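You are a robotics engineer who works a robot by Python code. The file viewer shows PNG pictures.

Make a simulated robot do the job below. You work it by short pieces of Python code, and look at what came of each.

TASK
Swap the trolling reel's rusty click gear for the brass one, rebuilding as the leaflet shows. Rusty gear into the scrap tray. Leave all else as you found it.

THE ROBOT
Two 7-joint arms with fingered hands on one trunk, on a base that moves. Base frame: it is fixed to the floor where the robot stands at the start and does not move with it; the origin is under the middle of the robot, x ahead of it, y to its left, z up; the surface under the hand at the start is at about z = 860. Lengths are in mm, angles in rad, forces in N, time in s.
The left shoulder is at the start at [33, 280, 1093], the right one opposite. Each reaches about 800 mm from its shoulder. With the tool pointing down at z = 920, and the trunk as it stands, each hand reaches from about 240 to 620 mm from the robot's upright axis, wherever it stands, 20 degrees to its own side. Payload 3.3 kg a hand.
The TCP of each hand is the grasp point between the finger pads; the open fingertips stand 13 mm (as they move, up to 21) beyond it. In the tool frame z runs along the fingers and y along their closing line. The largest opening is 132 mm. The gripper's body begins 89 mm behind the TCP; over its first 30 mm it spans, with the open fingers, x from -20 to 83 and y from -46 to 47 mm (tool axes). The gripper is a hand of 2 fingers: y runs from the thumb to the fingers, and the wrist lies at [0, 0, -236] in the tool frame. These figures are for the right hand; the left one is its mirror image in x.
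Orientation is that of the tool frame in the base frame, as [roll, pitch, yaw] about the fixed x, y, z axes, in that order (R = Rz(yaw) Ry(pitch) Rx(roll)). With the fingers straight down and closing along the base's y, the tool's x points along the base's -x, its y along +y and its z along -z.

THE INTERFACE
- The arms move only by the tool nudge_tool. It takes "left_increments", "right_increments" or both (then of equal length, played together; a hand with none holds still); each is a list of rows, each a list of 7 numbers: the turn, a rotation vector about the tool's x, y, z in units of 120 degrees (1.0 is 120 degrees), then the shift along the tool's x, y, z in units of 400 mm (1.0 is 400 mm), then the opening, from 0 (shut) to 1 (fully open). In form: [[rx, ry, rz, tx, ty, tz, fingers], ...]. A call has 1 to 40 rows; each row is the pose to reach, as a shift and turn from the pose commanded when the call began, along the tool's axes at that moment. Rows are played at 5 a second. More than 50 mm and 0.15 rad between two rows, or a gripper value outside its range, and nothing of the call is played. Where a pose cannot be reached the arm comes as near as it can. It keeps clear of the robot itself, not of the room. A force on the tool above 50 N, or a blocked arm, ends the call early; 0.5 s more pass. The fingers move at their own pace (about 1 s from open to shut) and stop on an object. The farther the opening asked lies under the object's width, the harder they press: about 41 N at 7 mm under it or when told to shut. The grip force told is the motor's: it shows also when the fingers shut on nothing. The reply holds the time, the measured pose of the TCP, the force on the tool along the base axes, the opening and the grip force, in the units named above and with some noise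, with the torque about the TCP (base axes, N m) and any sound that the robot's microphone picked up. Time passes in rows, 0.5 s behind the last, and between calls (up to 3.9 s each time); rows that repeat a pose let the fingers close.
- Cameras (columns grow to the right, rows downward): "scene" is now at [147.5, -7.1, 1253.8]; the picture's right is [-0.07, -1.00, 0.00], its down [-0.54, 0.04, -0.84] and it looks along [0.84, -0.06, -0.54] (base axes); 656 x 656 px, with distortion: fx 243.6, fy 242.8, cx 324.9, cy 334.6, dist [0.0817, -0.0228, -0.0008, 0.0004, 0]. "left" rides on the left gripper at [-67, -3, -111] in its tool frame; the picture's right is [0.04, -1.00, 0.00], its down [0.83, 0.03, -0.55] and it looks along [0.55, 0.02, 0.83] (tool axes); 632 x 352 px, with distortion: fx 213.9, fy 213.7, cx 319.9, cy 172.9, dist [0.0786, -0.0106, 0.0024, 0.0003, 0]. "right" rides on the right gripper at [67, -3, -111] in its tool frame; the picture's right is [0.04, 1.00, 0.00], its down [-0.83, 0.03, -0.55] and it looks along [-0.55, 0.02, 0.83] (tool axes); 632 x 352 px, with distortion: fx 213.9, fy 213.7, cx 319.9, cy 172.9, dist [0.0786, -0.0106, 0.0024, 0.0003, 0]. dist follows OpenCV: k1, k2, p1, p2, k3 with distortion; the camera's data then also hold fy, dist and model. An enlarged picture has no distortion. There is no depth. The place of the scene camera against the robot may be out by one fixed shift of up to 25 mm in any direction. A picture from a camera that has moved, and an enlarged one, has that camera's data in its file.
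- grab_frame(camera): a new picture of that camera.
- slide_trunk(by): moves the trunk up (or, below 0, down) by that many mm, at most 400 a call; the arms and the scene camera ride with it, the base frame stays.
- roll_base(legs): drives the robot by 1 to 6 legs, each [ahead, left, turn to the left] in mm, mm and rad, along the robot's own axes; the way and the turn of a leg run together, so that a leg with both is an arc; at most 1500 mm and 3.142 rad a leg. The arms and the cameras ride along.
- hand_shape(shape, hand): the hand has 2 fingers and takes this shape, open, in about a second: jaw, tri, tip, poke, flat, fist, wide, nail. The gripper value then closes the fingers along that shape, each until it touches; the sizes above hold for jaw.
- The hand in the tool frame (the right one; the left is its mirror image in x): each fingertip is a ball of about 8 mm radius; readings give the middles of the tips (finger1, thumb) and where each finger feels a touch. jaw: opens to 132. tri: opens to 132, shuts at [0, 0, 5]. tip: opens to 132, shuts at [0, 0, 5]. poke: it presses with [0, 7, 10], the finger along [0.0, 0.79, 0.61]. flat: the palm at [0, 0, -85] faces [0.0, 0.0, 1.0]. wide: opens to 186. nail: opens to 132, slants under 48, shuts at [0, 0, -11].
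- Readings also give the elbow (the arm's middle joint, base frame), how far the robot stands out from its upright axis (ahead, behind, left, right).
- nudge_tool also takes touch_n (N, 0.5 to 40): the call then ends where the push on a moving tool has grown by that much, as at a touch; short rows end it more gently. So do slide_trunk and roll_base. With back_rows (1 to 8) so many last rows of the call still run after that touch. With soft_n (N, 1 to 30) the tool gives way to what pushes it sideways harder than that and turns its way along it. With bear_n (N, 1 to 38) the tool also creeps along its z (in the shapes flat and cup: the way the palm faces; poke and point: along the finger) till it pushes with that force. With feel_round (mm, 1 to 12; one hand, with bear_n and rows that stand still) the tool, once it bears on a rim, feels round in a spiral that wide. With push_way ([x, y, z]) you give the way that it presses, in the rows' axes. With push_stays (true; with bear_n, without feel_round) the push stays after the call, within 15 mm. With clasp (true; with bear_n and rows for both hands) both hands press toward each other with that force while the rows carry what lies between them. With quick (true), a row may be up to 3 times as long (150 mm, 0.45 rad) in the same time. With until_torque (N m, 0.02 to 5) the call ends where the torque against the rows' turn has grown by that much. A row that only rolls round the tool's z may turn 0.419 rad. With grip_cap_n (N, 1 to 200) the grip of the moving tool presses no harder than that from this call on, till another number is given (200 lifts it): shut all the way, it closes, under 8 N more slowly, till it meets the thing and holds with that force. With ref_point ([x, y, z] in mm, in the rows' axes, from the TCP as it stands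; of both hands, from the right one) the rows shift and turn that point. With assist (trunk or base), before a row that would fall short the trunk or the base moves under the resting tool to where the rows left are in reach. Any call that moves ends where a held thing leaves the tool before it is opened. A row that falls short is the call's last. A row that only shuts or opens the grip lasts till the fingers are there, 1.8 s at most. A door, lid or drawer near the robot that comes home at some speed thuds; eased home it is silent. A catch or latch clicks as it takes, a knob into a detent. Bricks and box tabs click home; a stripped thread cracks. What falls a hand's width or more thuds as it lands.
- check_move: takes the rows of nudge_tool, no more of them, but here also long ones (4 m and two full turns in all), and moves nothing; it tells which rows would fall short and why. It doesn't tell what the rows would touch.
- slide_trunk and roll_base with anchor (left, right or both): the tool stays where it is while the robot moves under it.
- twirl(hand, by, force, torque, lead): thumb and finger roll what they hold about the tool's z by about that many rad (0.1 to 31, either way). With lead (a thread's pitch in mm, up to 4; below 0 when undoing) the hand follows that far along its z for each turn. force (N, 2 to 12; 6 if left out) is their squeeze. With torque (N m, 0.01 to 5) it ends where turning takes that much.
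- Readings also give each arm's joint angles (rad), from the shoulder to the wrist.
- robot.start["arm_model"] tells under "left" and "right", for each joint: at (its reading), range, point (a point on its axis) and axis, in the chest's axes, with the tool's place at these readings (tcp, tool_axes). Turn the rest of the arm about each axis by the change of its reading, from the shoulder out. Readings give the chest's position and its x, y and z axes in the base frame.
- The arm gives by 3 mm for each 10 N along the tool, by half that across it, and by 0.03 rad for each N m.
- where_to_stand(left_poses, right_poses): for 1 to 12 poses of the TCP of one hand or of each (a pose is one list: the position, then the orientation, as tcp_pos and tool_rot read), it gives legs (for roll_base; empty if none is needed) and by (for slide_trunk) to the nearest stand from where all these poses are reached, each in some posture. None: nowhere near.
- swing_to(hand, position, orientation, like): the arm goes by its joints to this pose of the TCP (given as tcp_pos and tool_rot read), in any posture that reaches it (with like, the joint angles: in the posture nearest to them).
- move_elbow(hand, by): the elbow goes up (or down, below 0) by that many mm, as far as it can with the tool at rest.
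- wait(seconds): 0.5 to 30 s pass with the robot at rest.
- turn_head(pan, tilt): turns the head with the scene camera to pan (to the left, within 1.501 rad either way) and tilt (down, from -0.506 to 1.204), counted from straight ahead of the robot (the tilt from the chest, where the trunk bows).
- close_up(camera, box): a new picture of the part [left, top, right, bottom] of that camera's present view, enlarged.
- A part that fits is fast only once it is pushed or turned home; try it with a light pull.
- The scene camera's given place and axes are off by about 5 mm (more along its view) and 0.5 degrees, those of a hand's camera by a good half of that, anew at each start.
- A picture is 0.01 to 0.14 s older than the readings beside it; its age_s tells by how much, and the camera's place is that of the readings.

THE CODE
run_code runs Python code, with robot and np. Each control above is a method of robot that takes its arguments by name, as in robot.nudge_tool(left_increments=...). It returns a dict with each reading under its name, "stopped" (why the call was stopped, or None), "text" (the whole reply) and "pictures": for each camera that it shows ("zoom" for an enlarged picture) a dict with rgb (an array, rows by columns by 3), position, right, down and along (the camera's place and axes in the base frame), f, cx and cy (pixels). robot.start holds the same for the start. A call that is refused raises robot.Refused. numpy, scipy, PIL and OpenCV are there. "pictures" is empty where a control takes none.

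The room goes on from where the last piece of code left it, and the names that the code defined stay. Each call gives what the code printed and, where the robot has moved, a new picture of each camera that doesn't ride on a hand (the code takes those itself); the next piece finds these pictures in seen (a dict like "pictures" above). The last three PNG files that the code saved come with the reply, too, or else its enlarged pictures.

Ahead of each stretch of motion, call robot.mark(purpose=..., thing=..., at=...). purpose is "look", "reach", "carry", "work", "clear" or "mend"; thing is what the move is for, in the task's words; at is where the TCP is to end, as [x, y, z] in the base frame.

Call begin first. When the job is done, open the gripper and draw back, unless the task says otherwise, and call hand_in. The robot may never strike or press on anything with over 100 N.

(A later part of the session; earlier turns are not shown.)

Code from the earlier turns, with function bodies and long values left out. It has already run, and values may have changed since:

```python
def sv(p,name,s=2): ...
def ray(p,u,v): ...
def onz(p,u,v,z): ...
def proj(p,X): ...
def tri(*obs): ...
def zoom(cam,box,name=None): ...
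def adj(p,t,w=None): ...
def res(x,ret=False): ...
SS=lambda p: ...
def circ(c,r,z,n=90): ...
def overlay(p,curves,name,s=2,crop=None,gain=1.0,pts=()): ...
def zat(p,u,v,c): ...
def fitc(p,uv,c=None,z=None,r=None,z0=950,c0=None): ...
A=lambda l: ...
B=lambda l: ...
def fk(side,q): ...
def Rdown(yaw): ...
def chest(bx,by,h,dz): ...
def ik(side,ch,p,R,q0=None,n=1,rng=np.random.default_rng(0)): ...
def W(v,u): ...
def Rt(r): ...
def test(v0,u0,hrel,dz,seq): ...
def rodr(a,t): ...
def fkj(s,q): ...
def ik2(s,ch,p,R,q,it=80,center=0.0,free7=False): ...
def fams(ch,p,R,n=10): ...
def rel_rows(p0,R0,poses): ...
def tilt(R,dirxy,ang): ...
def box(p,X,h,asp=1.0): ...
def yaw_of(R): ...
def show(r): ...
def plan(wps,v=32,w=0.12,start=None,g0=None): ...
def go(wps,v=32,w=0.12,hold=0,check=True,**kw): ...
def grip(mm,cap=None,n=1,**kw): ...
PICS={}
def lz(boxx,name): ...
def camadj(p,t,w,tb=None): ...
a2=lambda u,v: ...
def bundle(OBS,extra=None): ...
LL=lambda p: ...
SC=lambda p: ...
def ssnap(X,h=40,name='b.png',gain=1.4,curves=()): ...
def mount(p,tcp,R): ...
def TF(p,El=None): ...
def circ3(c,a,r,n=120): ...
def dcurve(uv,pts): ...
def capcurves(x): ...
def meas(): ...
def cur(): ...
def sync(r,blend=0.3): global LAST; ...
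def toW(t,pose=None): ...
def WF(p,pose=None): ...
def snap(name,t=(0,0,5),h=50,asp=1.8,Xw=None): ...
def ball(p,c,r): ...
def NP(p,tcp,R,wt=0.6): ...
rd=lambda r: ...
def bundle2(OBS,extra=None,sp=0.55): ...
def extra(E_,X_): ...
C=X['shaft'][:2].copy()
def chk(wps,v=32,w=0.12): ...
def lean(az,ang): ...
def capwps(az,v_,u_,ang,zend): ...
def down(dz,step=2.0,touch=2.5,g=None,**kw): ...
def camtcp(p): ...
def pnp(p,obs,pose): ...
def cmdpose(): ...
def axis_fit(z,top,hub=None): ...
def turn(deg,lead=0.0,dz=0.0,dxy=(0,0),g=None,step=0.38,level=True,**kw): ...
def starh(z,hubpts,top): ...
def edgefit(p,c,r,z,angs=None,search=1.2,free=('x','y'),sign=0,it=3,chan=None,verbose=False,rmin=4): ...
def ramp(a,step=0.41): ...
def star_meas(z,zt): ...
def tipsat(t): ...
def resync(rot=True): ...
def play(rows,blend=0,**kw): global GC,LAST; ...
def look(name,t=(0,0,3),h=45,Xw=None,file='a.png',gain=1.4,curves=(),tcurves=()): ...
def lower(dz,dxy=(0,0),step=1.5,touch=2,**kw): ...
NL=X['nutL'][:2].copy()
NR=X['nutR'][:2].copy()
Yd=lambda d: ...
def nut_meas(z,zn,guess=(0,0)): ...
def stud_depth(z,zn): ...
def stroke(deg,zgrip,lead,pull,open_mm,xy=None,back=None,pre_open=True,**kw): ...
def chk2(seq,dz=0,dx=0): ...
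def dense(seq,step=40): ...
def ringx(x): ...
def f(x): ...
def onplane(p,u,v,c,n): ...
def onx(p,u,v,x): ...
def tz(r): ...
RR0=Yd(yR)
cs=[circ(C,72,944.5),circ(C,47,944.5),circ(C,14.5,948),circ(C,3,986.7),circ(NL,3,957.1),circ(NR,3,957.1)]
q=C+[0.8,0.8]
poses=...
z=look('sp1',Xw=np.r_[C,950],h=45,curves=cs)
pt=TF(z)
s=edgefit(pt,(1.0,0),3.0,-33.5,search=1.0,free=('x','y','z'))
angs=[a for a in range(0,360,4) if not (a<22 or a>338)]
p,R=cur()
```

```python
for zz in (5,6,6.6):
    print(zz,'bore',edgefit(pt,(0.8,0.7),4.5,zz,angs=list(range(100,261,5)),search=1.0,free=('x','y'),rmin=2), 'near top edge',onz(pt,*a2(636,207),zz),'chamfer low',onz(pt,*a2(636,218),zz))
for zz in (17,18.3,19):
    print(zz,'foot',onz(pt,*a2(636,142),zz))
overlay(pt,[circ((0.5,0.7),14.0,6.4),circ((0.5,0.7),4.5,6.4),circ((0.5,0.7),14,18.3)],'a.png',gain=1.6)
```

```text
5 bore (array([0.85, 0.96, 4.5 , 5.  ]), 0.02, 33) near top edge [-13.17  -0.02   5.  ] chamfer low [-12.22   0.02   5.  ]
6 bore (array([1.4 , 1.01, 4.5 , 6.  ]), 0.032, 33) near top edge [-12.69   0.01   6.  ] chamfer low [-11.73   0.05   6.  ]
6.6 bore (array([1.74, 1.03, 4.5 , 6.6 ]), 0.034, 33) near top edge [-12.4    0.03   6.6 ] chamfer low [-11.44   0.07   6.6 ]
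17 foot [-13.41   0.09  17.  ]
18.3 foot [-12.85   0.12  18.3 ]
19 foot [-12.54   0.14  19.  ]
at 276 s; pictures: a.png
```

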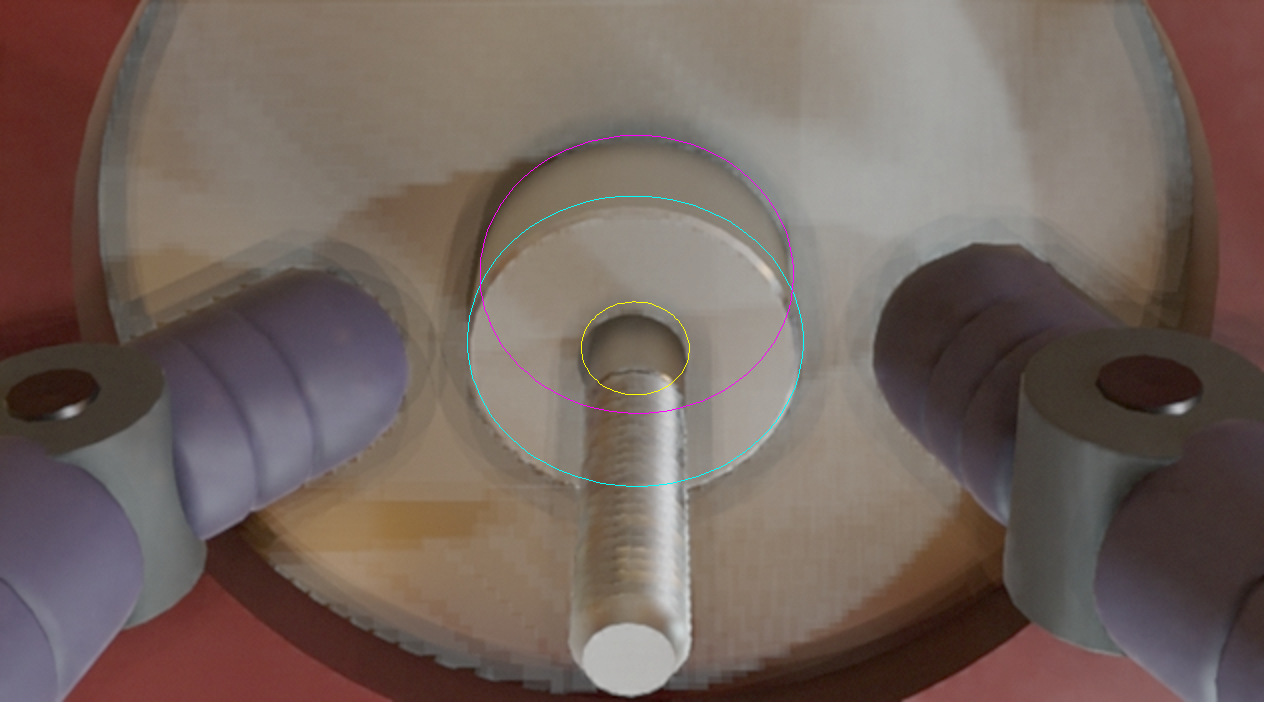

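```python
r=lower(8,dxy=(0.9,0.6),step=1.5,touch=2)
print(r.get('left_touch'))
z=look('sp2',Xw=np.r_[C,950],h=45)
pt=TF(z)
s=edgefit(pt,(0,0),3.0,-38.3,search=1.5,free=('x','y','z'));print('shaft top',s)
```

```text
clock 277.9 | tcp_pos [577.3, 65.9, 948.3] | tool_rot [3.141, 0.003, 0.428] | wrist_force [0.3, 0.5, 1.9] | moment [0.01, -0.02, -0.01] | gripper_width 38.2 | finger_force 0.2 | fingertips [[-0.3, 26.7, 5.4], [0.3, -26.6, 4.9]] | joint angles [-1.114, 2.356, 0.353, 1.773, -0.651, 0.157, 1.618] | STOP stopped in row 5 (left hand): the force on the tool changed by as much as was asked; the commanded pose now lies on the row's line, as far along as the tool got
   >> left_touch: [[1.9, 26.3, 14.3], [0.2, -30.1, 14.2]] / left joints allow a turn about the tool's z of: [4.712, -1.396] / stopped in row 5 (left hand): the force on the tool changed by as much as was asked; the commanded pose now lies on the row's line, as far along as the tool got
   resync [577.81  66.55 948.82] moved [ 0.11 -0.21  3.82] 
   meas-cmd [-0.51 -0.65 -0.52] [-1.79  2.48 -2.4 ]
[[1.9, 26.3, 14.3], [0.2, -30.1, 14.2]]
   cam-cmd [ 0.09 -0.47 -0.64] cmd [577.81  66.55 948.82]
shaft top (array([ -0.43,   0.06,   3.  , -37.91]), 0.023, 52)
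at 278 s; pictures: scene, a.png
```

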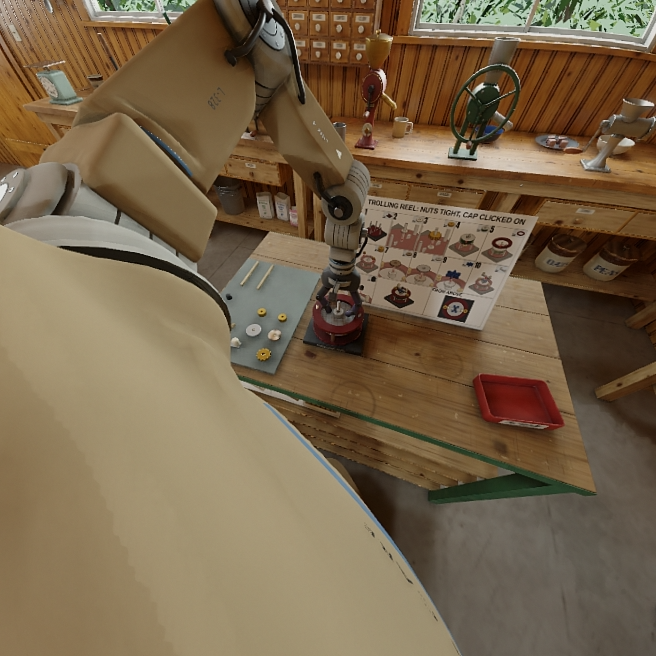

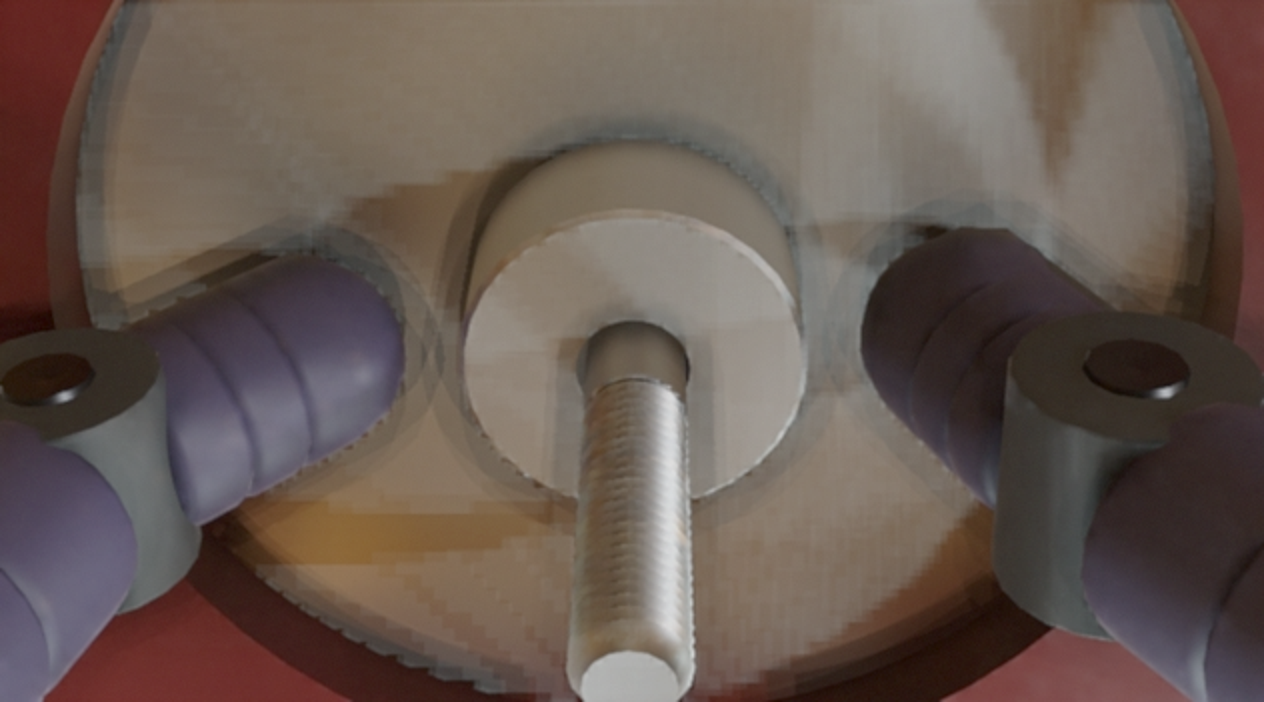

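```python
def hubm(name,z0=0.5,c0=(0,0)):
    z=snap(name,t=(0,0,3),h=40);pt=TF(z)
    angs=[a for a in range(0,360,4) if not (a<26 or a>334) and not (70<a<110) and not (250<a<290)]
    s=edgefit(pt,c0,13.6,z0,angs=angs,search=1.2,free=('x','y','z'))
    b=edgefit(pt,s[0][:2],4.5,s[0][3],angs=list(range(110,251,5)),search=1.0,free=('x','y'),rmin=2)
    e=edgefit(pt,s[0][:2],13.6,s[0][3],angs=list(range(150,211,3)),search=0.8,free=('x',))
    print('  hub',s,' bore',b[0][:2]);return z,s[0]
r=grip(0,cap=18,n=1)
z,h0=hubm('h0')
robot.mark(purpose='carry',thing='spool with the red ring on it, to the mat',at=[*map(float,W(640,35)),916.0])
r=down(-8,step=2,touch=None)
z,h1=hubm('h1')
overlay(TF(z),[circ(h0[:2],13.6,h0[3])],'a.png',gain=1.4)
ssnap(np.r_[C,930],h=45,name='b.png',gain=2.0)
```

```text
clock 278.6 | tcp_pos [577.2, 67.8, 948.0] | tool_rot [-3.139, 0.005, 0.429] | wrist_force [-1.1, 2.2, 3.7] | moment [0.08, 0.02, 0.0] | gripper_width 26.7 | finger_force 0.7 | fingertips [[-0.1, 22.2, 5.4], [-0.2, -20.7, 5.2]] | joint angles [-1.114, 2.356, 0.353, 1.773, -0.654, 0.159, 1.618] | STOP None
   >> left_mean force: [-0.38, -0.05, 2.52] / left_touch: [[0.6, 15.7, 5.8], [0.9, -21.1, 12.6]] / left joints allow a turn about the tool's z of: [4.712, -1.396]
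   meas-cmd [-0.61  1.25 -0.82] [ 0.27  5.63 -1.4 ]
  hub (array([-0.09,  1.01, 13.6 , -0.25]), 0.039, 56)  bore [-0.31  1.06]
  clock 279.7 | tcp_pos [578.9, 66.9, 953.7] | tool_rot [3.14, 0.007, 0.428] | wrist_force [-0.3, 0.7, -6.0] | moment [0.01, -0.04, 0.03] | gripper_width 23.6 | finger_force 18.5 | fingertips [[-0.4, 19.7, 4.4], [0.9, -18.4, 4.0]] | joint angles [-1.091, 2.351, 0.349, 1.785, -0.663, 0.164, 1.618] | STOP None
   >> left_touch: [[-1.6, 15.1, 6.1], [-2.0, -12.0, 4.1]] / left joints allow a turn about the tool's z of: [4.712, -1.396]
   meas-cmd [ 1.09  0.35 -3.12] [-4.36  5.7  -2.39]
  hub (array([-2.18,  0.35, 13.6 , -0.76]), 0.074, 36)  bore [-2.62  0.87]
at 280 s; pictures: scene, a.png, b.png
```

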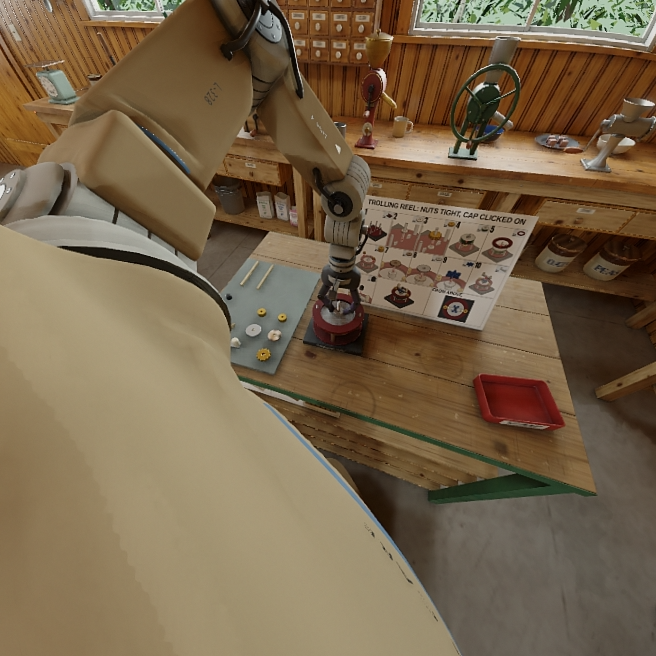

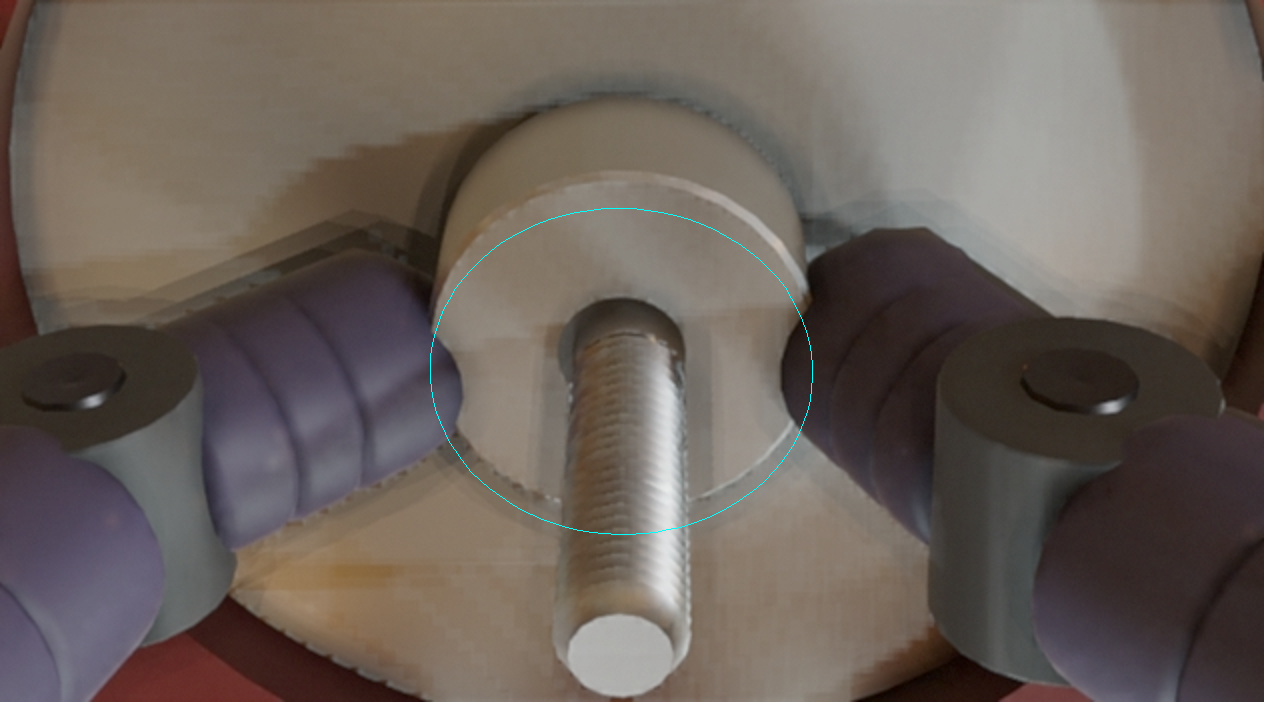

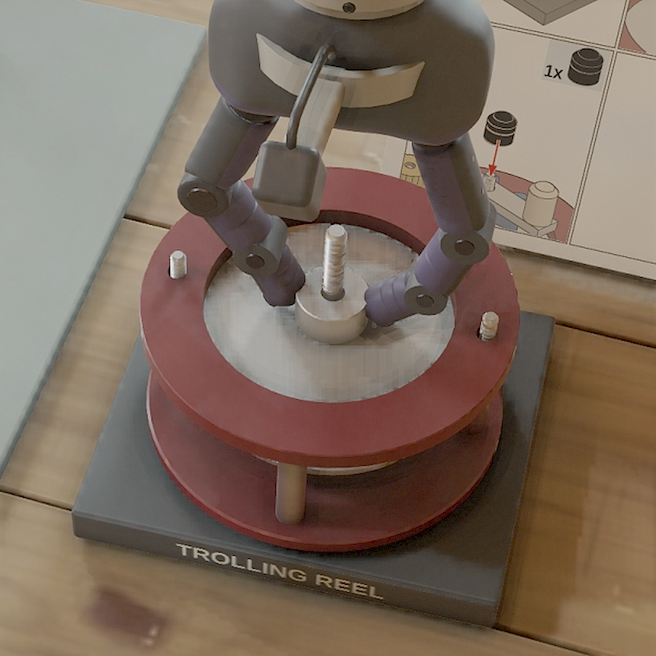

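```python
def hubm(name,z0=0,c0=(0,0)):
    z=snap(name,t=(0,0,3),h=40);pt=TF(z)
    angs=[a for a in range(0,360,3) if (28<a<58 or 302<a<332 or 125<a<235)]
    s=edgefit(pt,c0,13.6,z0,angs=angs,search=1.2,free=('x','y','z'))
    print('  hub',s);return z,s[0]
z1,h1=hubm('h1',-0.8,(-2.2,0.4))
LAST=robot.wait(seconds=2.0);show(LAST)
z2,h2=hubm('h2',-0.8,(-2.2,0.4))
import cv2
def shift(za,zb,roi):
    a=cv2.cvtColor(za['rgb'],cv2.COLOR_RGB2GRAY).astype(np.float32);b=cv2.cvtColor(zb['rgb'],cv2.COLOR_RGB2GRAY).astype(np.float32)
    l,t,r_,bt=roi;res=cv2.matchTemplate(b[t-15:bt+15,l-15:r_+15],a[t:bt,l:r_],cv2.TM_CCOEFF_NORMED)
    j,i=np.unravel_index(res.argmax(),res.shape)
    f=lambda m,c,p_:0.5*(m-p_)/(m-2*c+p_)
    return np.round([i-15+f(res[j,i-1],res[j,i],res[j,i+1]),j-15+f(res[j-1,i],res[j,i],res[j+1,i]),res.max()],2)
print('hub near edge',shift(z1,z2,(240,70,390,130)),'shaft top',shift(z1,z2,(280,295,345,335)),'finger',shift(z1,z2,(20,160,100,220)))
overlay(TF(z2),[circ(h1[:2],13.6,h1[3])],'a.png',gain=1.4)
```

```text
hub (array([-1.82,  0.84, 13.6 ,  0.31]), 0.052, 56)
  clock 281.7 | tcp_pos [579.1, 67.4, 953.6] | tool_rot [3.14, 0.007, 0.428] | wrist_force [2.7, 2.2, -6.3] | moment [0.02, -0.03, 0.02] | gripper_width 23.4 | finger_force 18.7 | fingertips [[-0.4, 19.7, 4.4], [0.9, -18.4, 4.0]] | joint angles [-1.089, 2.351, 0.349, 1.785, -0.665, 0.164, 1.618] | STOP None
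   >> left_mean force: [1.71, 1.16, -5.84] / left_touch: [[-2.3, 14.9, 4.4], [-2.9, -13.4, 3.8]]
  hub (array([-2.2 ,  1.02, 13.6 ,  0.64]), 0.046, 55)
hub near edge [-1.56 -4.15  0.98] shaft top [-3.07 -2.27  0.99] finger [0.23 0.04 1.  ]
at 282 s; pictures: scene, a.png
```

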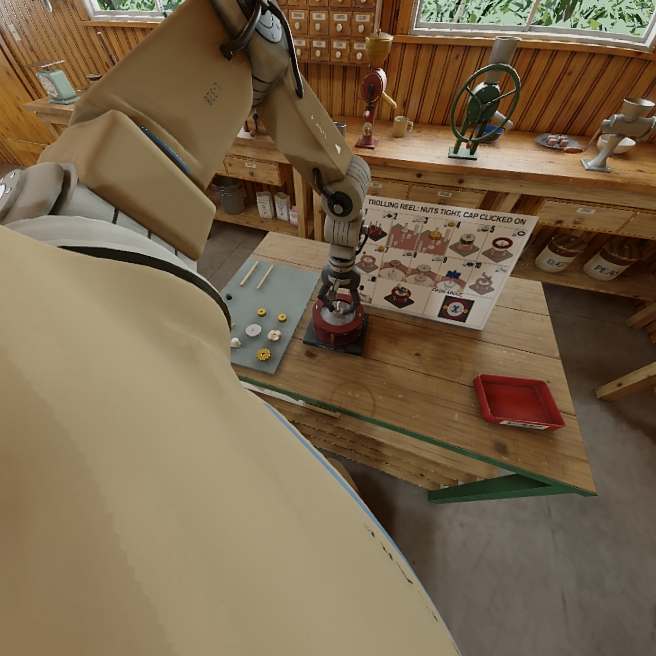

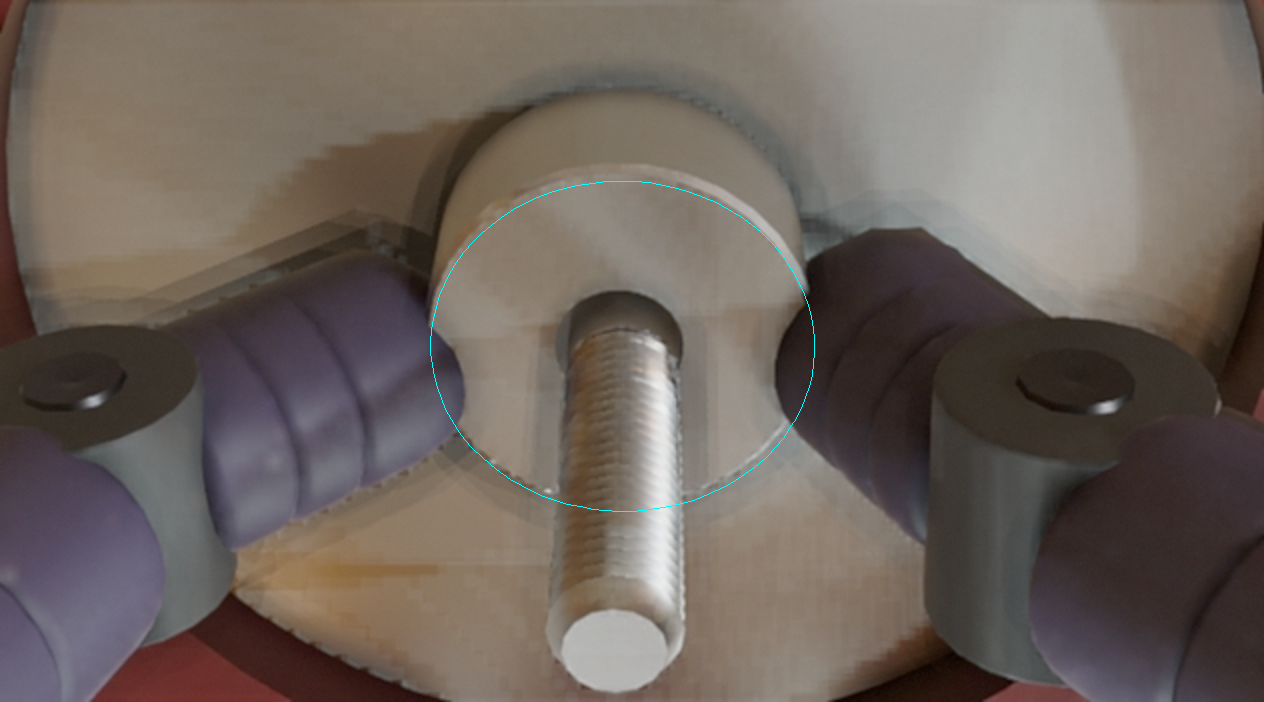

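```python
print(edgefit(TF(z2),(-2,0.5),3.0,-33,search=1.5,free=('x','y','z')))
for sp in [(640,35),(625,45),(630,10)]:
    for dz in (0,-30,-55):
        print(sp,dz);chk2(dense([(np.r_[C,1043],RR0),(np.r_[W(*sp),1040],RR0),(np.r_[W(*sp),913],RR0)]),dz=dz)
for sp in [(520,-300),(560,-320)]:
    for dz in (0,-55):
        print(sp,dz);chk2(dense([(np.r_[C,1043],RR0),(np.r_[W(*sp),1040],RR0),(np.r_[W(*sp),905],RR0)]),dz=dz)
print(robot.start['arm_model']['left'])
```

```text
(array([ -2.05,   0.88,   3.  , -32.43]), 0.019, 90)
(640, 35) 0
   left hand would fall short: row 9 (row 9: joint 1 at its end (1 is at the shoulder); short by 4.0 mm and 0.0 rad; another posture of the arm reaches the last pose; with assist the robot looks for a place from which the rows are in
(640, 35) -30
   every row is in reach
(640, 35) -55
   every row is in reach
(625, 45) 0
   every row is in reach
(625, 45) -30
   every row is in reach
(625, 45) -55
   every row is in reach
(630, 10) 0
   every row is in reach
(630, 10) -30
   every row is in reach
(630, 10) -55
   every row is in reach
(520, -300) 0
   left hand would fall short: row 6, 7, 8, 9 (row 6: joint 1, 2 at its end (1 is at the shoulder); short by 22.0 mm and 0.0 rad; another posture of the arm reaches the last pose; with assist the robot looks for a place from which th
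(520, -300) -55
   left hand would fall short: row 6, 7, 8, 9 (row 6: joint 1, 2 at its end (1 is at the shoulder); short by 6.0 mm and 0.0 rad; another posture of the arm reaches the last pose; with assist the robot looks for a place from which the
(560, -320) 0
   left hand would fall short: row 5, 6, 7, 8, 9 (row 5: joint 1, 2 at its end (1 is at the shoulder); short by 7.0 mm and 0.0 rad; another posture of the arm reaches the last pose; with assist the robot looks for a place from which 
(560, -320) -55
   left hand would fall short: row 6, 7, 8, 9 (row 6: joint 1, 2 at its end (1 is at the shoulder); short by 34.0 mm and 0.0 rad; another posture of the arm reaches the last pose; with assist the robot looks for a place from which th
{'at': [2.76862, 0.31957, -2.1197, 1.66051, -1.46154, 1.03114, -2.05705], 'range': [[-1.15192, 2.96706], [-0.40143, 2.56563], [-2.56563, 2.56563], [0.03491, 2.51327], [-1.46608, 1.46608], [-2.00713, 2.00713], [-3.00197, 3.00197]], 'point': [[16.1, 213.8, 0.8], [16.1, 279.8, 0.9], [46.0, 307.3, 78.2], [132.4, 348.3, 260.4], [252.5, 189.8, 281.9], [308.5, 218.2, 249.4], [312.4, 218.2, 194.5]], 'axis': [[0.0, -1.0, -0.0003], [-0.9325, -0.0001, 0.3611], [-0.3428, -0.3138, -0.8855], [0.7364, 0.4955, -0.4607], [-0.3937, -0.2399, -0.8874], [-0.4666, 0.8839, -0.032], [-0.0693, -0.0005, 0.9976]], 'slides': [False, False, False, False, False, False, False], 'tcp': [324.9, 218.3, 13.6], 'tool_axes': [[-0.9976, -0.0004, -0.0693], [-0.0005, 1.0, 0.0004], [0.0693, 0.0005, -0.9976]]}
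at 282 s; pictures: scene
```

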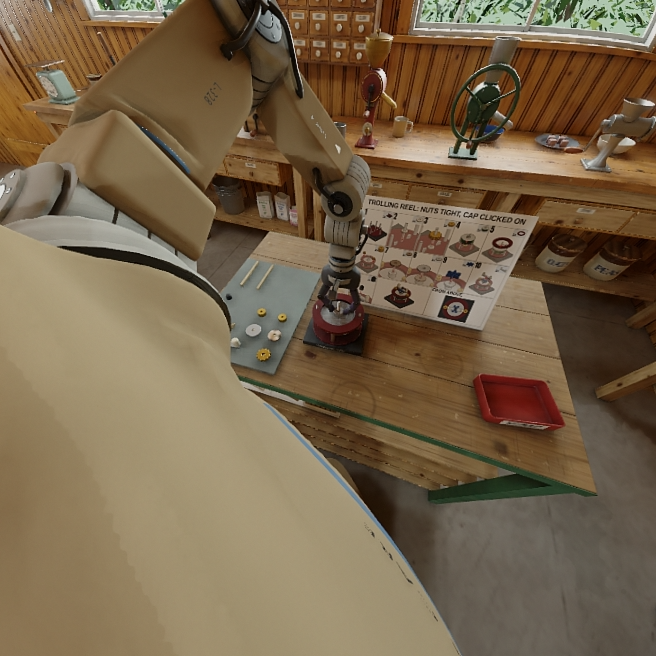

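```python
robot.mark(purpose='mend',thing='spool hub: pinch it on centre',at=[float(C[0]),float(C[1]),949.0])
p,R=cur()
poses=[(p+[0,0,-2.5],R,0),(p+[0,0,-5],R,0),(p+[0,0,-7],R,0),(p+[0,0,-7.7],R,0),(p+[0,0,-7.7],R,32/132)]
r=play(rel_rows(p,R,poses))
z,h=hubm('h3',0,(0,0))
print(edgefit(TF(z),(-0.5,0.5),3.0,-37.5,search=1.5,free=('x','y','z')))
overlay(TF(z),[circ(h[:2],13.6,h[3])],'a.png',gain=1.4)
```

```text
clock 283.6 | tcp_pos [577.2, 66.7, 948.7] | tool_rot [3.14, 0.007, 0.428] | wrist_force [0.3, 0.1, 0.0] | moment [0.0, 0.0, 0.02] | gripper_width 30.7 | finger_force 0.1 | fingertips [[0.4, 22.5, 5.5], [0.2, -23.4, 4.5]] | joint angles [-1.11, 2.353, 0.353, 1.778, -0.654, 0.157, 1.618] | STOP None
   >> left joints allow a turn about the tool's z of: [4.712, -1.396]
   meas-cmd [-0.61  0.15 -0.42] [-4.36  5.7  -2.39]
  hub (array([-2.3 ,  0.55, 13.6 , -2.47]), 0.036, 52)
(array([ -3.17,   0.43,   3.  , -40.82]), 0.003, 10)
at 284 s; pictures: scene, a.png
```

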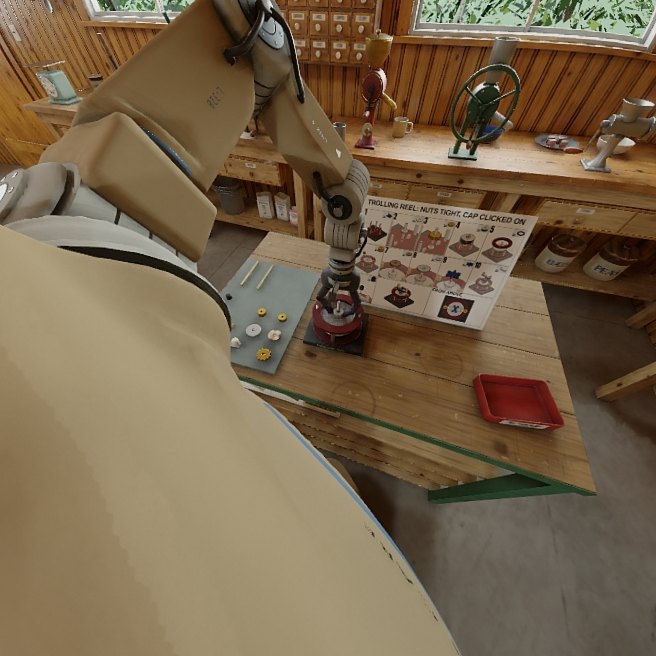

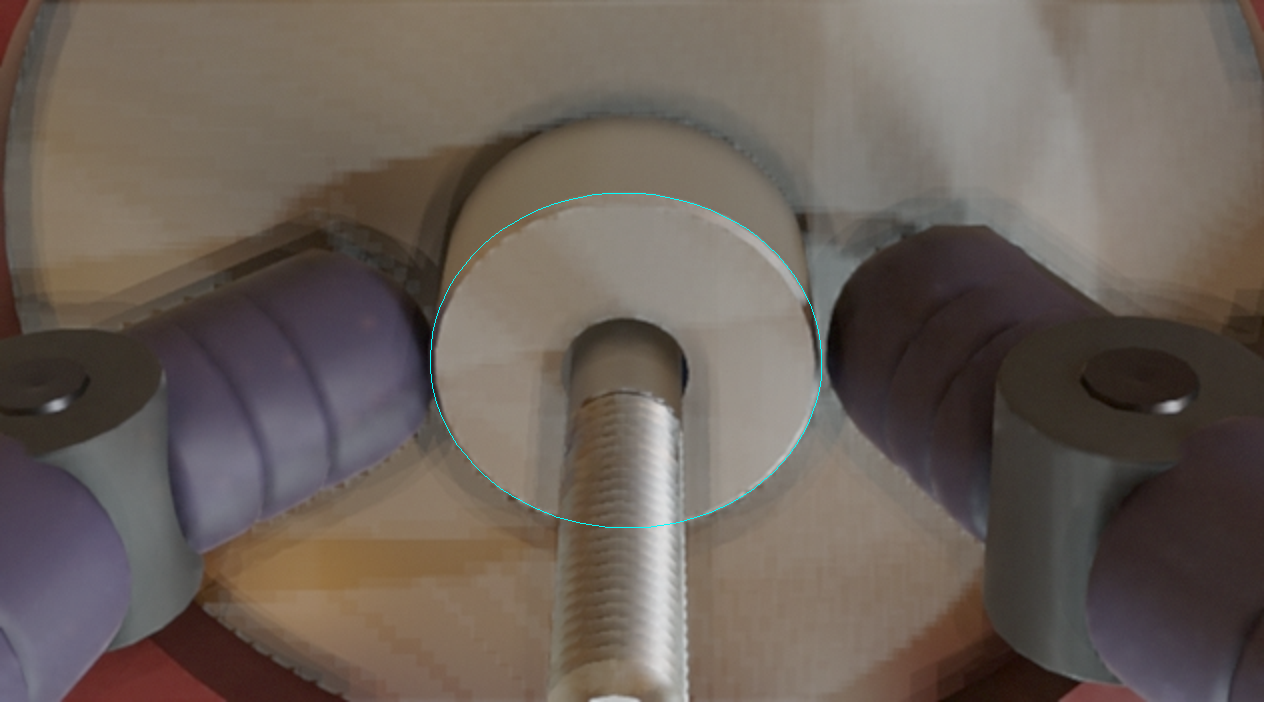

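```python
z0=PICS['h0'];z3=PICS['h3']
print('near edge',shift(z0,z3,(240,85,390,135)),'foot',shift(z0,z3,(250,50,380,85)),'thread start',shift(z0,z3,(285,185,345,215)))
for nm in ('sp2','h0','h3'):
    zz=PICS[nm];pt=TF(zz)
    for zt in (0.0,0.7):
        b=edgefit(pt,(-0.3,0.6),4.5,zt,angs=list(range(110,251,5)),search=1.2,free=('x','y'),rmin=2)
        f=edgefit(pt,(-0.3,0.6),13.3,zt,angs=list(range(30,60,3))+list(range(300,330,3)),search=1.2,free=('x','y'),rmin=2)
        print(nm,zt,'bore',b[0][:2],'far edge',f[0][:2])
print(edgefit(TF(PICS['sp2']),(-0.43,0.06),3.0,-37.9,search=0.6,free=('x','y','z')))
z=look('h3b',t=(0,0,-15),h=55,tcurves=[circ((0,0),3,-38),circ((0,0),13.6,0.7)])
print(edgefit(TF(z),(-1,0.4),3.0,-38,search=1.5,free=('x','y','z')))
```

```text
near edge [ 1.58 -2.58  0.98] foot [ 1.77 -2.33  0.97] thread start [0.29 1.42 0.97]
sp2 0.0 bore [0.08 0.17] far edge [ 0.71 -0.01]
sp2 0.7 bore [0.48 0.19] far edge [1.25 0.02]
h0 0.0 bore [-0.16  1.07] far edge [0.53 0.96]
h0 0.7 bore [0.24 1.09] far edge [1.09 1.  ]
h3 0.0 bore [-0.56  0.75] far edge [0.06 0.62]
h3 0.7 bore [-0.16  0.78] far edge [0.6  0.63]
(array([ -0.42,   0.06,   3.  , -37.9 ]), 0.018, 52)
   cam-cmd [-1.09  0.16 -1.36] cmd [577.81  66.55 949.12]
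(array([ -0.84,   0.79,   3.  , -38.22]), 0.025, 90)
at 284 s; pictures: a.png
```

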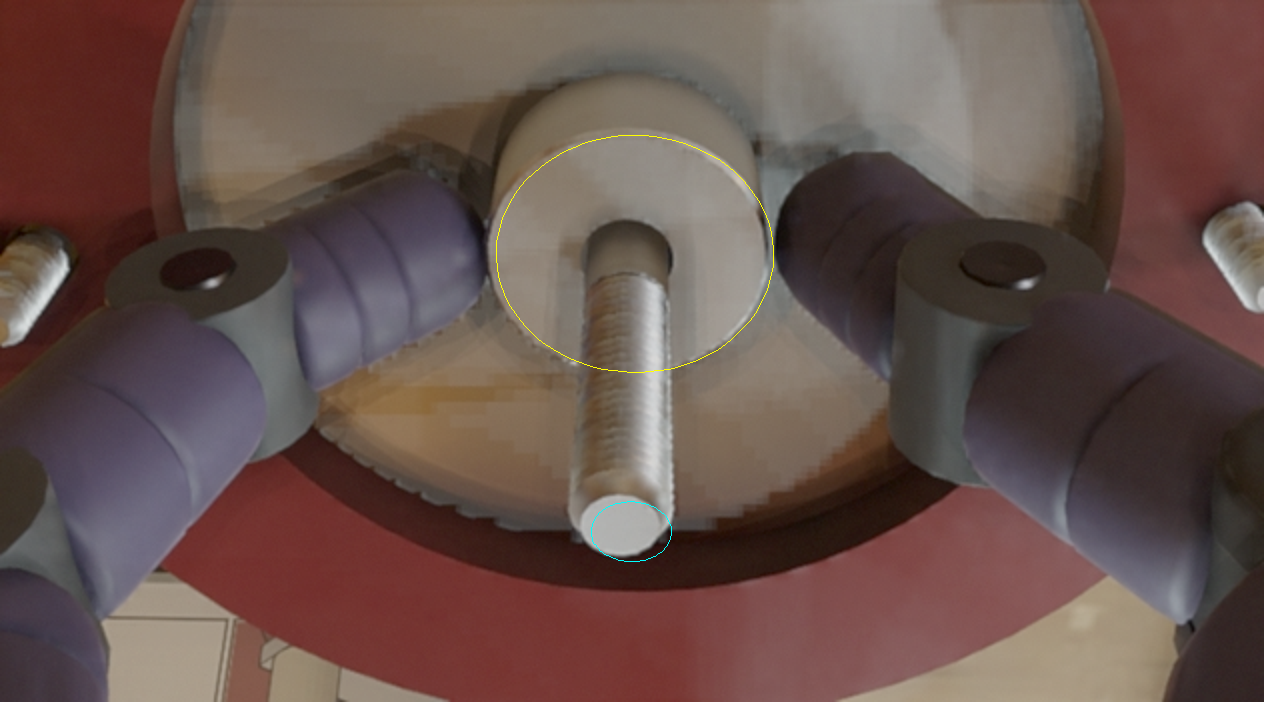

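```python
robot.mark(purpose='reach',thing='spool hub',at=[float(C[0]),float(C[1]),949.0])
row=[0,0,0,-0.4/400,0.5/400,0,0]
r=play([row,row,row],grip_cap_n=18)
z=look('h4',t=(0,0,-15),h=55,tcurves=[circ((0,0),3,-38),circ((0,0),13.6,0.7)])
print(edgefit(TF(z),(-0.5,0.4),3.0,-38,search=1.5,free=('x','y','z')))
z=snap('h4a',t=(0,0,3),h=40)
print('bore',edgefit(TF(z),(-0.3,0.3),4.5,0.3,angs=list(range(110,251,5)),search=1.2,free=('x','y'),rmin=2))
```

```text
clock 284.7 | tcp_pos [577.7, 66.5, 948.5] | tool_rot [3.14, 0.007, 0.428] | wrist_force [1.7, 2.0, 0.5] | moment [0.01, -0.02, -0.02] | gripper_width 24.5 | finger_force 18.7 | fingertips [[-0.1, 19.1, 4.2], [-0.2, -19.3, 4.3]] | joint angles [-1.11, 2.354, 0.353, 1.778, -0.654, 0.154, 1.62] | STOP None
   >> left_mean force: [1.55, 1.01, -0.01] / left_touch: [[-0.9, 13.5, 4.2], [-1.3, -13.7, 4.6]] / left joints allow a turn about the tool's z of: [4.712, -1.396]
   meas-cmd [ 0.04  0.58 -0.62] [-4.36  5.7  -2.39]
   cam-cmd [-0.45  0.54 -1.6 ] cmd [577.66  65.92 949.12]
(array([ -1.06,   0.38,   3.  , -38.35]), 0.022, 90)
bore (array([-0.62,  0.44,  4.5 ,  0.3 ]), 0.013, 29)
at 285 s; pictures: scene, a.png
```

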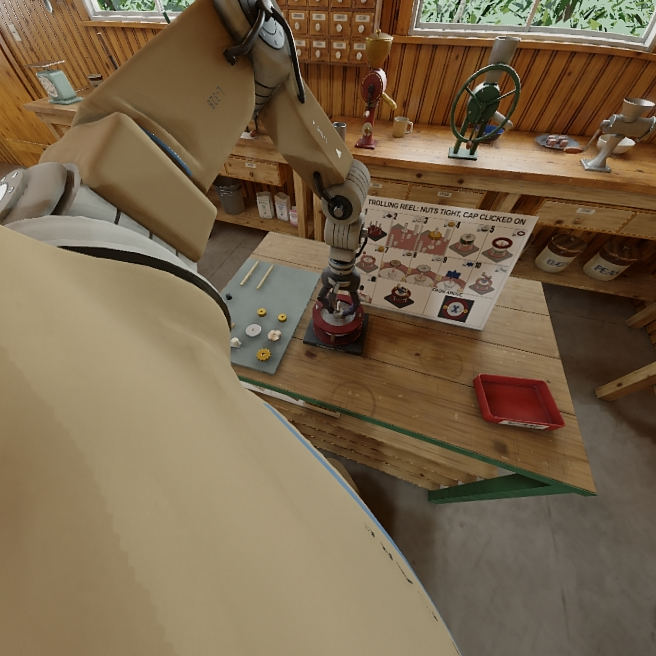

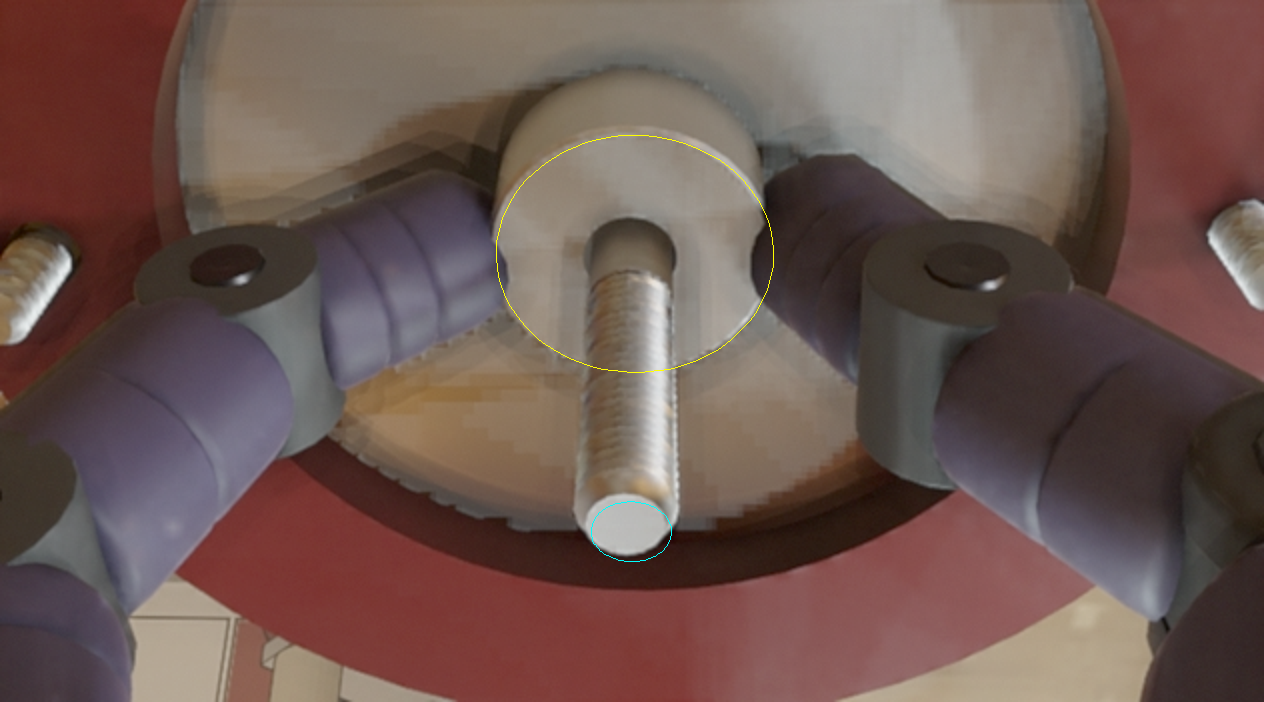

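```python
row=[0,0,0,-1.2/400,0,0,0]
r=play([[0,0,0,0,0,0,0],row],grip_cap_n=1.5)
z=snap('h5',t=(0,0,-15),h=55)
print(edgefit(TF(z),(-0.0,0.4),3.0,-38,search=1.5,free=('x','y','z')))
z=snap('h5a',t=(0,0,3),h=40)
print('bore',edgefit(TF(z),(0,0.3),4.5,0.3,angs=list(range(110,251,5)),search=1.2,free=('x','y'),rmin=2))
```

```text
clock 285.6 | tcp_pos [577.0, 66.2, 948.0] | tool_rot [3.14, 0.007, 0.428] | wrist_force [2.6, 2.0, 1.1] | moment [0.01, -0.06, 0.01] | gripper_width 24.5 | finger_force 2.0 | fingertips [[-0.3, 19.4, 4.9], [-0.1, -21.2, 5.1]] | joint angles [-1.108, 2.356, 0.354, 1.782, -0.656, 0.154, 1.623] | STOP None
   >> left_touch: [[0.1, 14.4, 5.4], [-1.1, -14.4, 5.4]] / left joints allow a turn about the tool's z of: [4.712, -1.396]
   meas-cmd [ 0.43  0.78 -1.12] [-4.36  5.7  -2.39]
(array([ -0.52,  -0.13,   3.  , -38.19]), 0.021, 90)
bore (array([-0.1 , -0.07,  4.5 ,  0.3 ]), 0.013, 29)
at 286 s; pictures: scene, 524_zoom.png, 525_zoom.png
```

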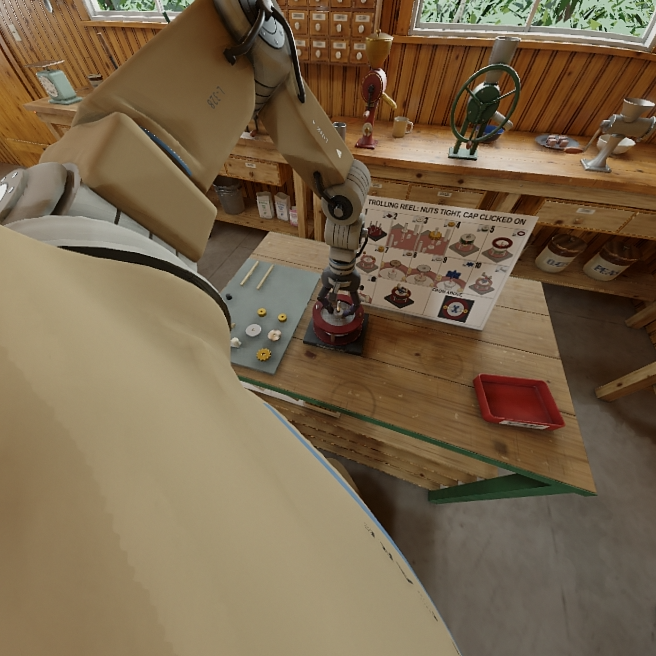

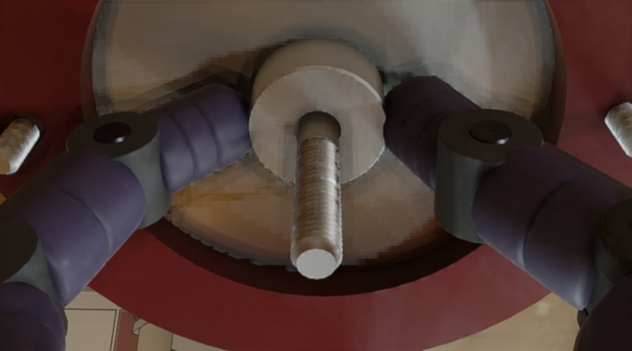

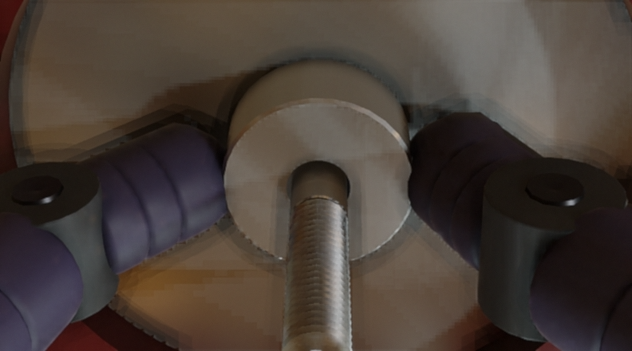

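```python
robot.mark(purpose='carry',thing='spool with the red ring on it, to the mat',at=[*map(float,W(632,35)),916.0])
p,R=cur()
poses=[(p+[0,0,d],R,0) for d in (0,0,0,2,6,11,17,24,32,41,48,52)]
r=play(rel_rows(p,R,poses),grip_cap_n=18)
z=snap('h6',t=(0,0,3),h=40)
print('bore',edgefit(TF(z),(0,0.3),4.5,0.3,angs=list(range(110,251,5)),search=1.2,free=('x','y'),rmin=2))
print('near edge',shift(PICS['h5a'],z,(240,85,390,135)))
z=look('h6b',t=(0,0,8),h=85)
ssnap(np.r_[C,950],h=55,name='b.png',gain=2.0)
```

```text
clock 288.3 | tcp_pos [575.0, 66.6, 1003.6] | tool_rot [3.138, 0.007, 0.428] | wrist_force [0.2, 0.0, -6.4] | moment [-0.01, 0.02, 0.02] | gripper_width 23.4 | finger_force 17.4 | fingertips [[0.2, 18.0, 3.9], [-0.2, -19.3, 3.7]] | joint angles [-0.913, 2.334, 0.332, 1.862, -0.761, 0.232, 1.628] | STOP None
   >> left_touch: [[0.6, 13.0, 3.2], [-1.4, -14.0, 3.9]] / left joints allow a turn about the tool's z of: [4.712, -1.396]
   meas-cmd [-1.57  1.18  2.48] [-6.18  4.87 -2.39]
bore (array([0.28, 0.45, 4.5 , 0.3 ]), 0.002, 29)
near edge [-6.12  3.57  0.85]
   cam-cmd [-0.04  1.48  1.65] cmd [ 576.57   65.42 1001.12]
at 288 s; pictures: scene, a.png, b.png
```

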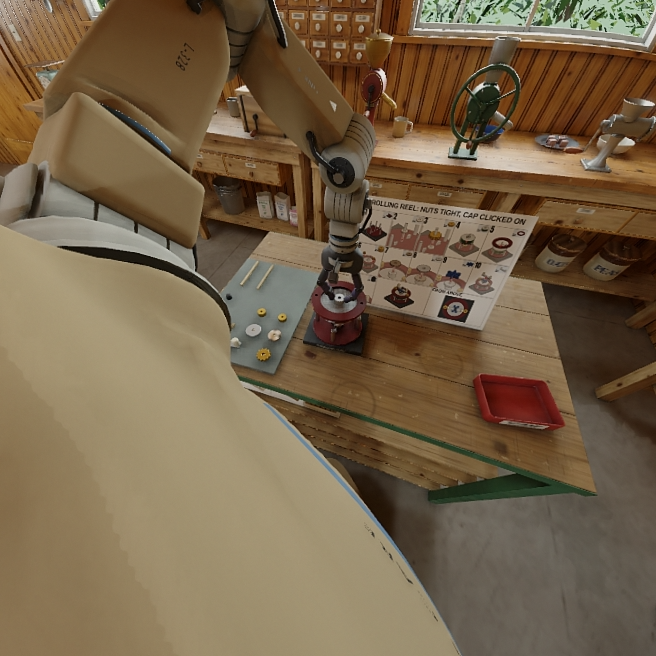

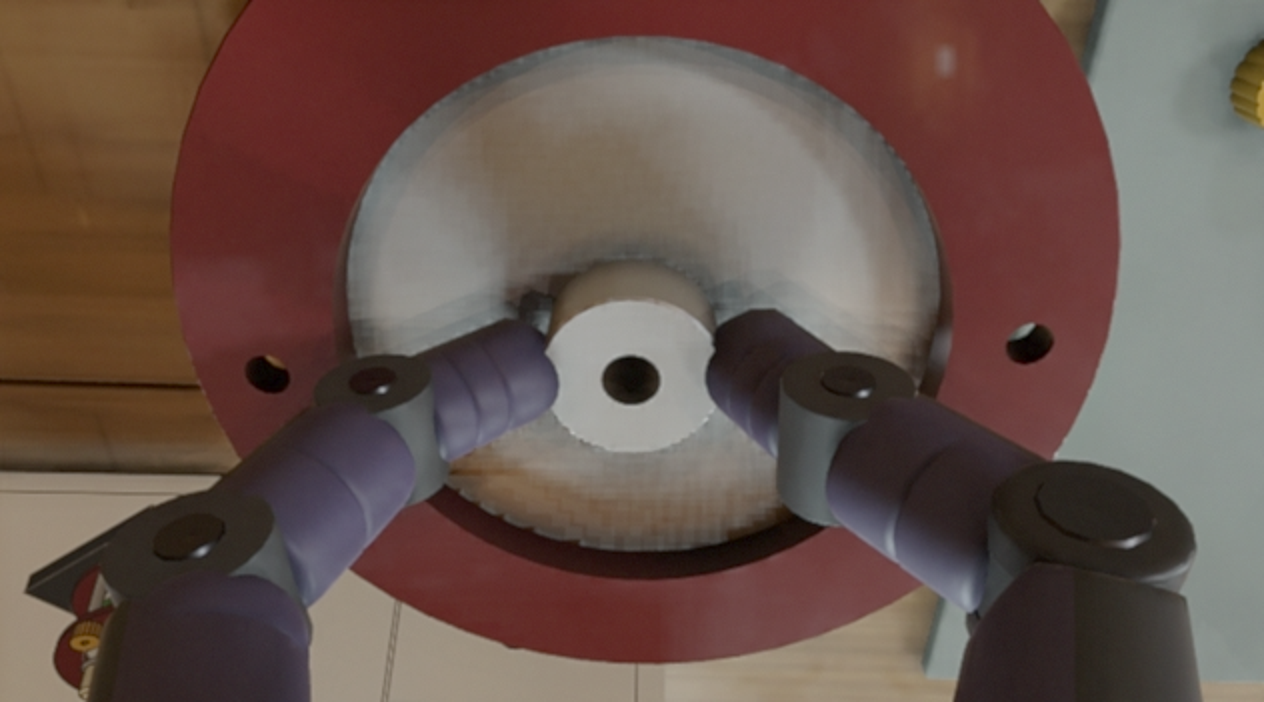

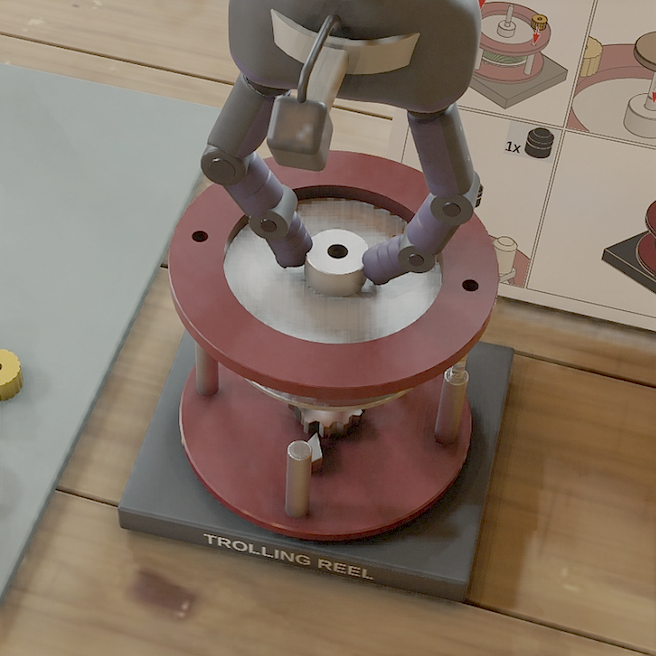

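```python
PICS['ring_ref']=z
SP=W(628,36)
p,R=cur()
print(chk([(np.r_[SP,1040],RR0),(np.r_[SP,912],RR0)]))
r=go([(np.r_[p[:2],1052],None,None,8),(np.r_[SP,1046],RR0,None,45),(np.r_[SP,925],RR0)],v=[18,30,28])
z=look('h7',t=(0,0,8),h=85)
ssnap(np.r_[SP,900],h=55,name='b.png',gain=2.0)
```

```text
12 every row is in reach
True
  clock 292.3 | tcp_pos [574.0, 259.7, 924.2] | tool_rot [3.14, 0.007, 0.428] | wrist_force [-0.3, 0.0, -6.1] | moment [-0.02, -0.01, 0.02] | gripper_width 23.2 | finger_force 17.8 | fingertips [[-0.5, 18.2, 4.9], [-0.2, -19.3, 3.7]] | joint angles [-1.065, 2.016, 0.117, 1.412, -0.6, 0.342, 1.061] | STOP None
   >> left_touch: [[1.1, 13.2, 3.6], [-1.2, -13.1, 4.0]] / left joints allow a turn about the tool's z of: [4.538, -1.92]
   meas-cmd [ 0.61  1.04 -0.8 ] [-4.36  5.7  -2.39]
   cam-cmd [-0.83  0.43  0.04] cmd [573.39 258.66 925.  ]
at 292 s; pictures: scene, a.png, b.png
```

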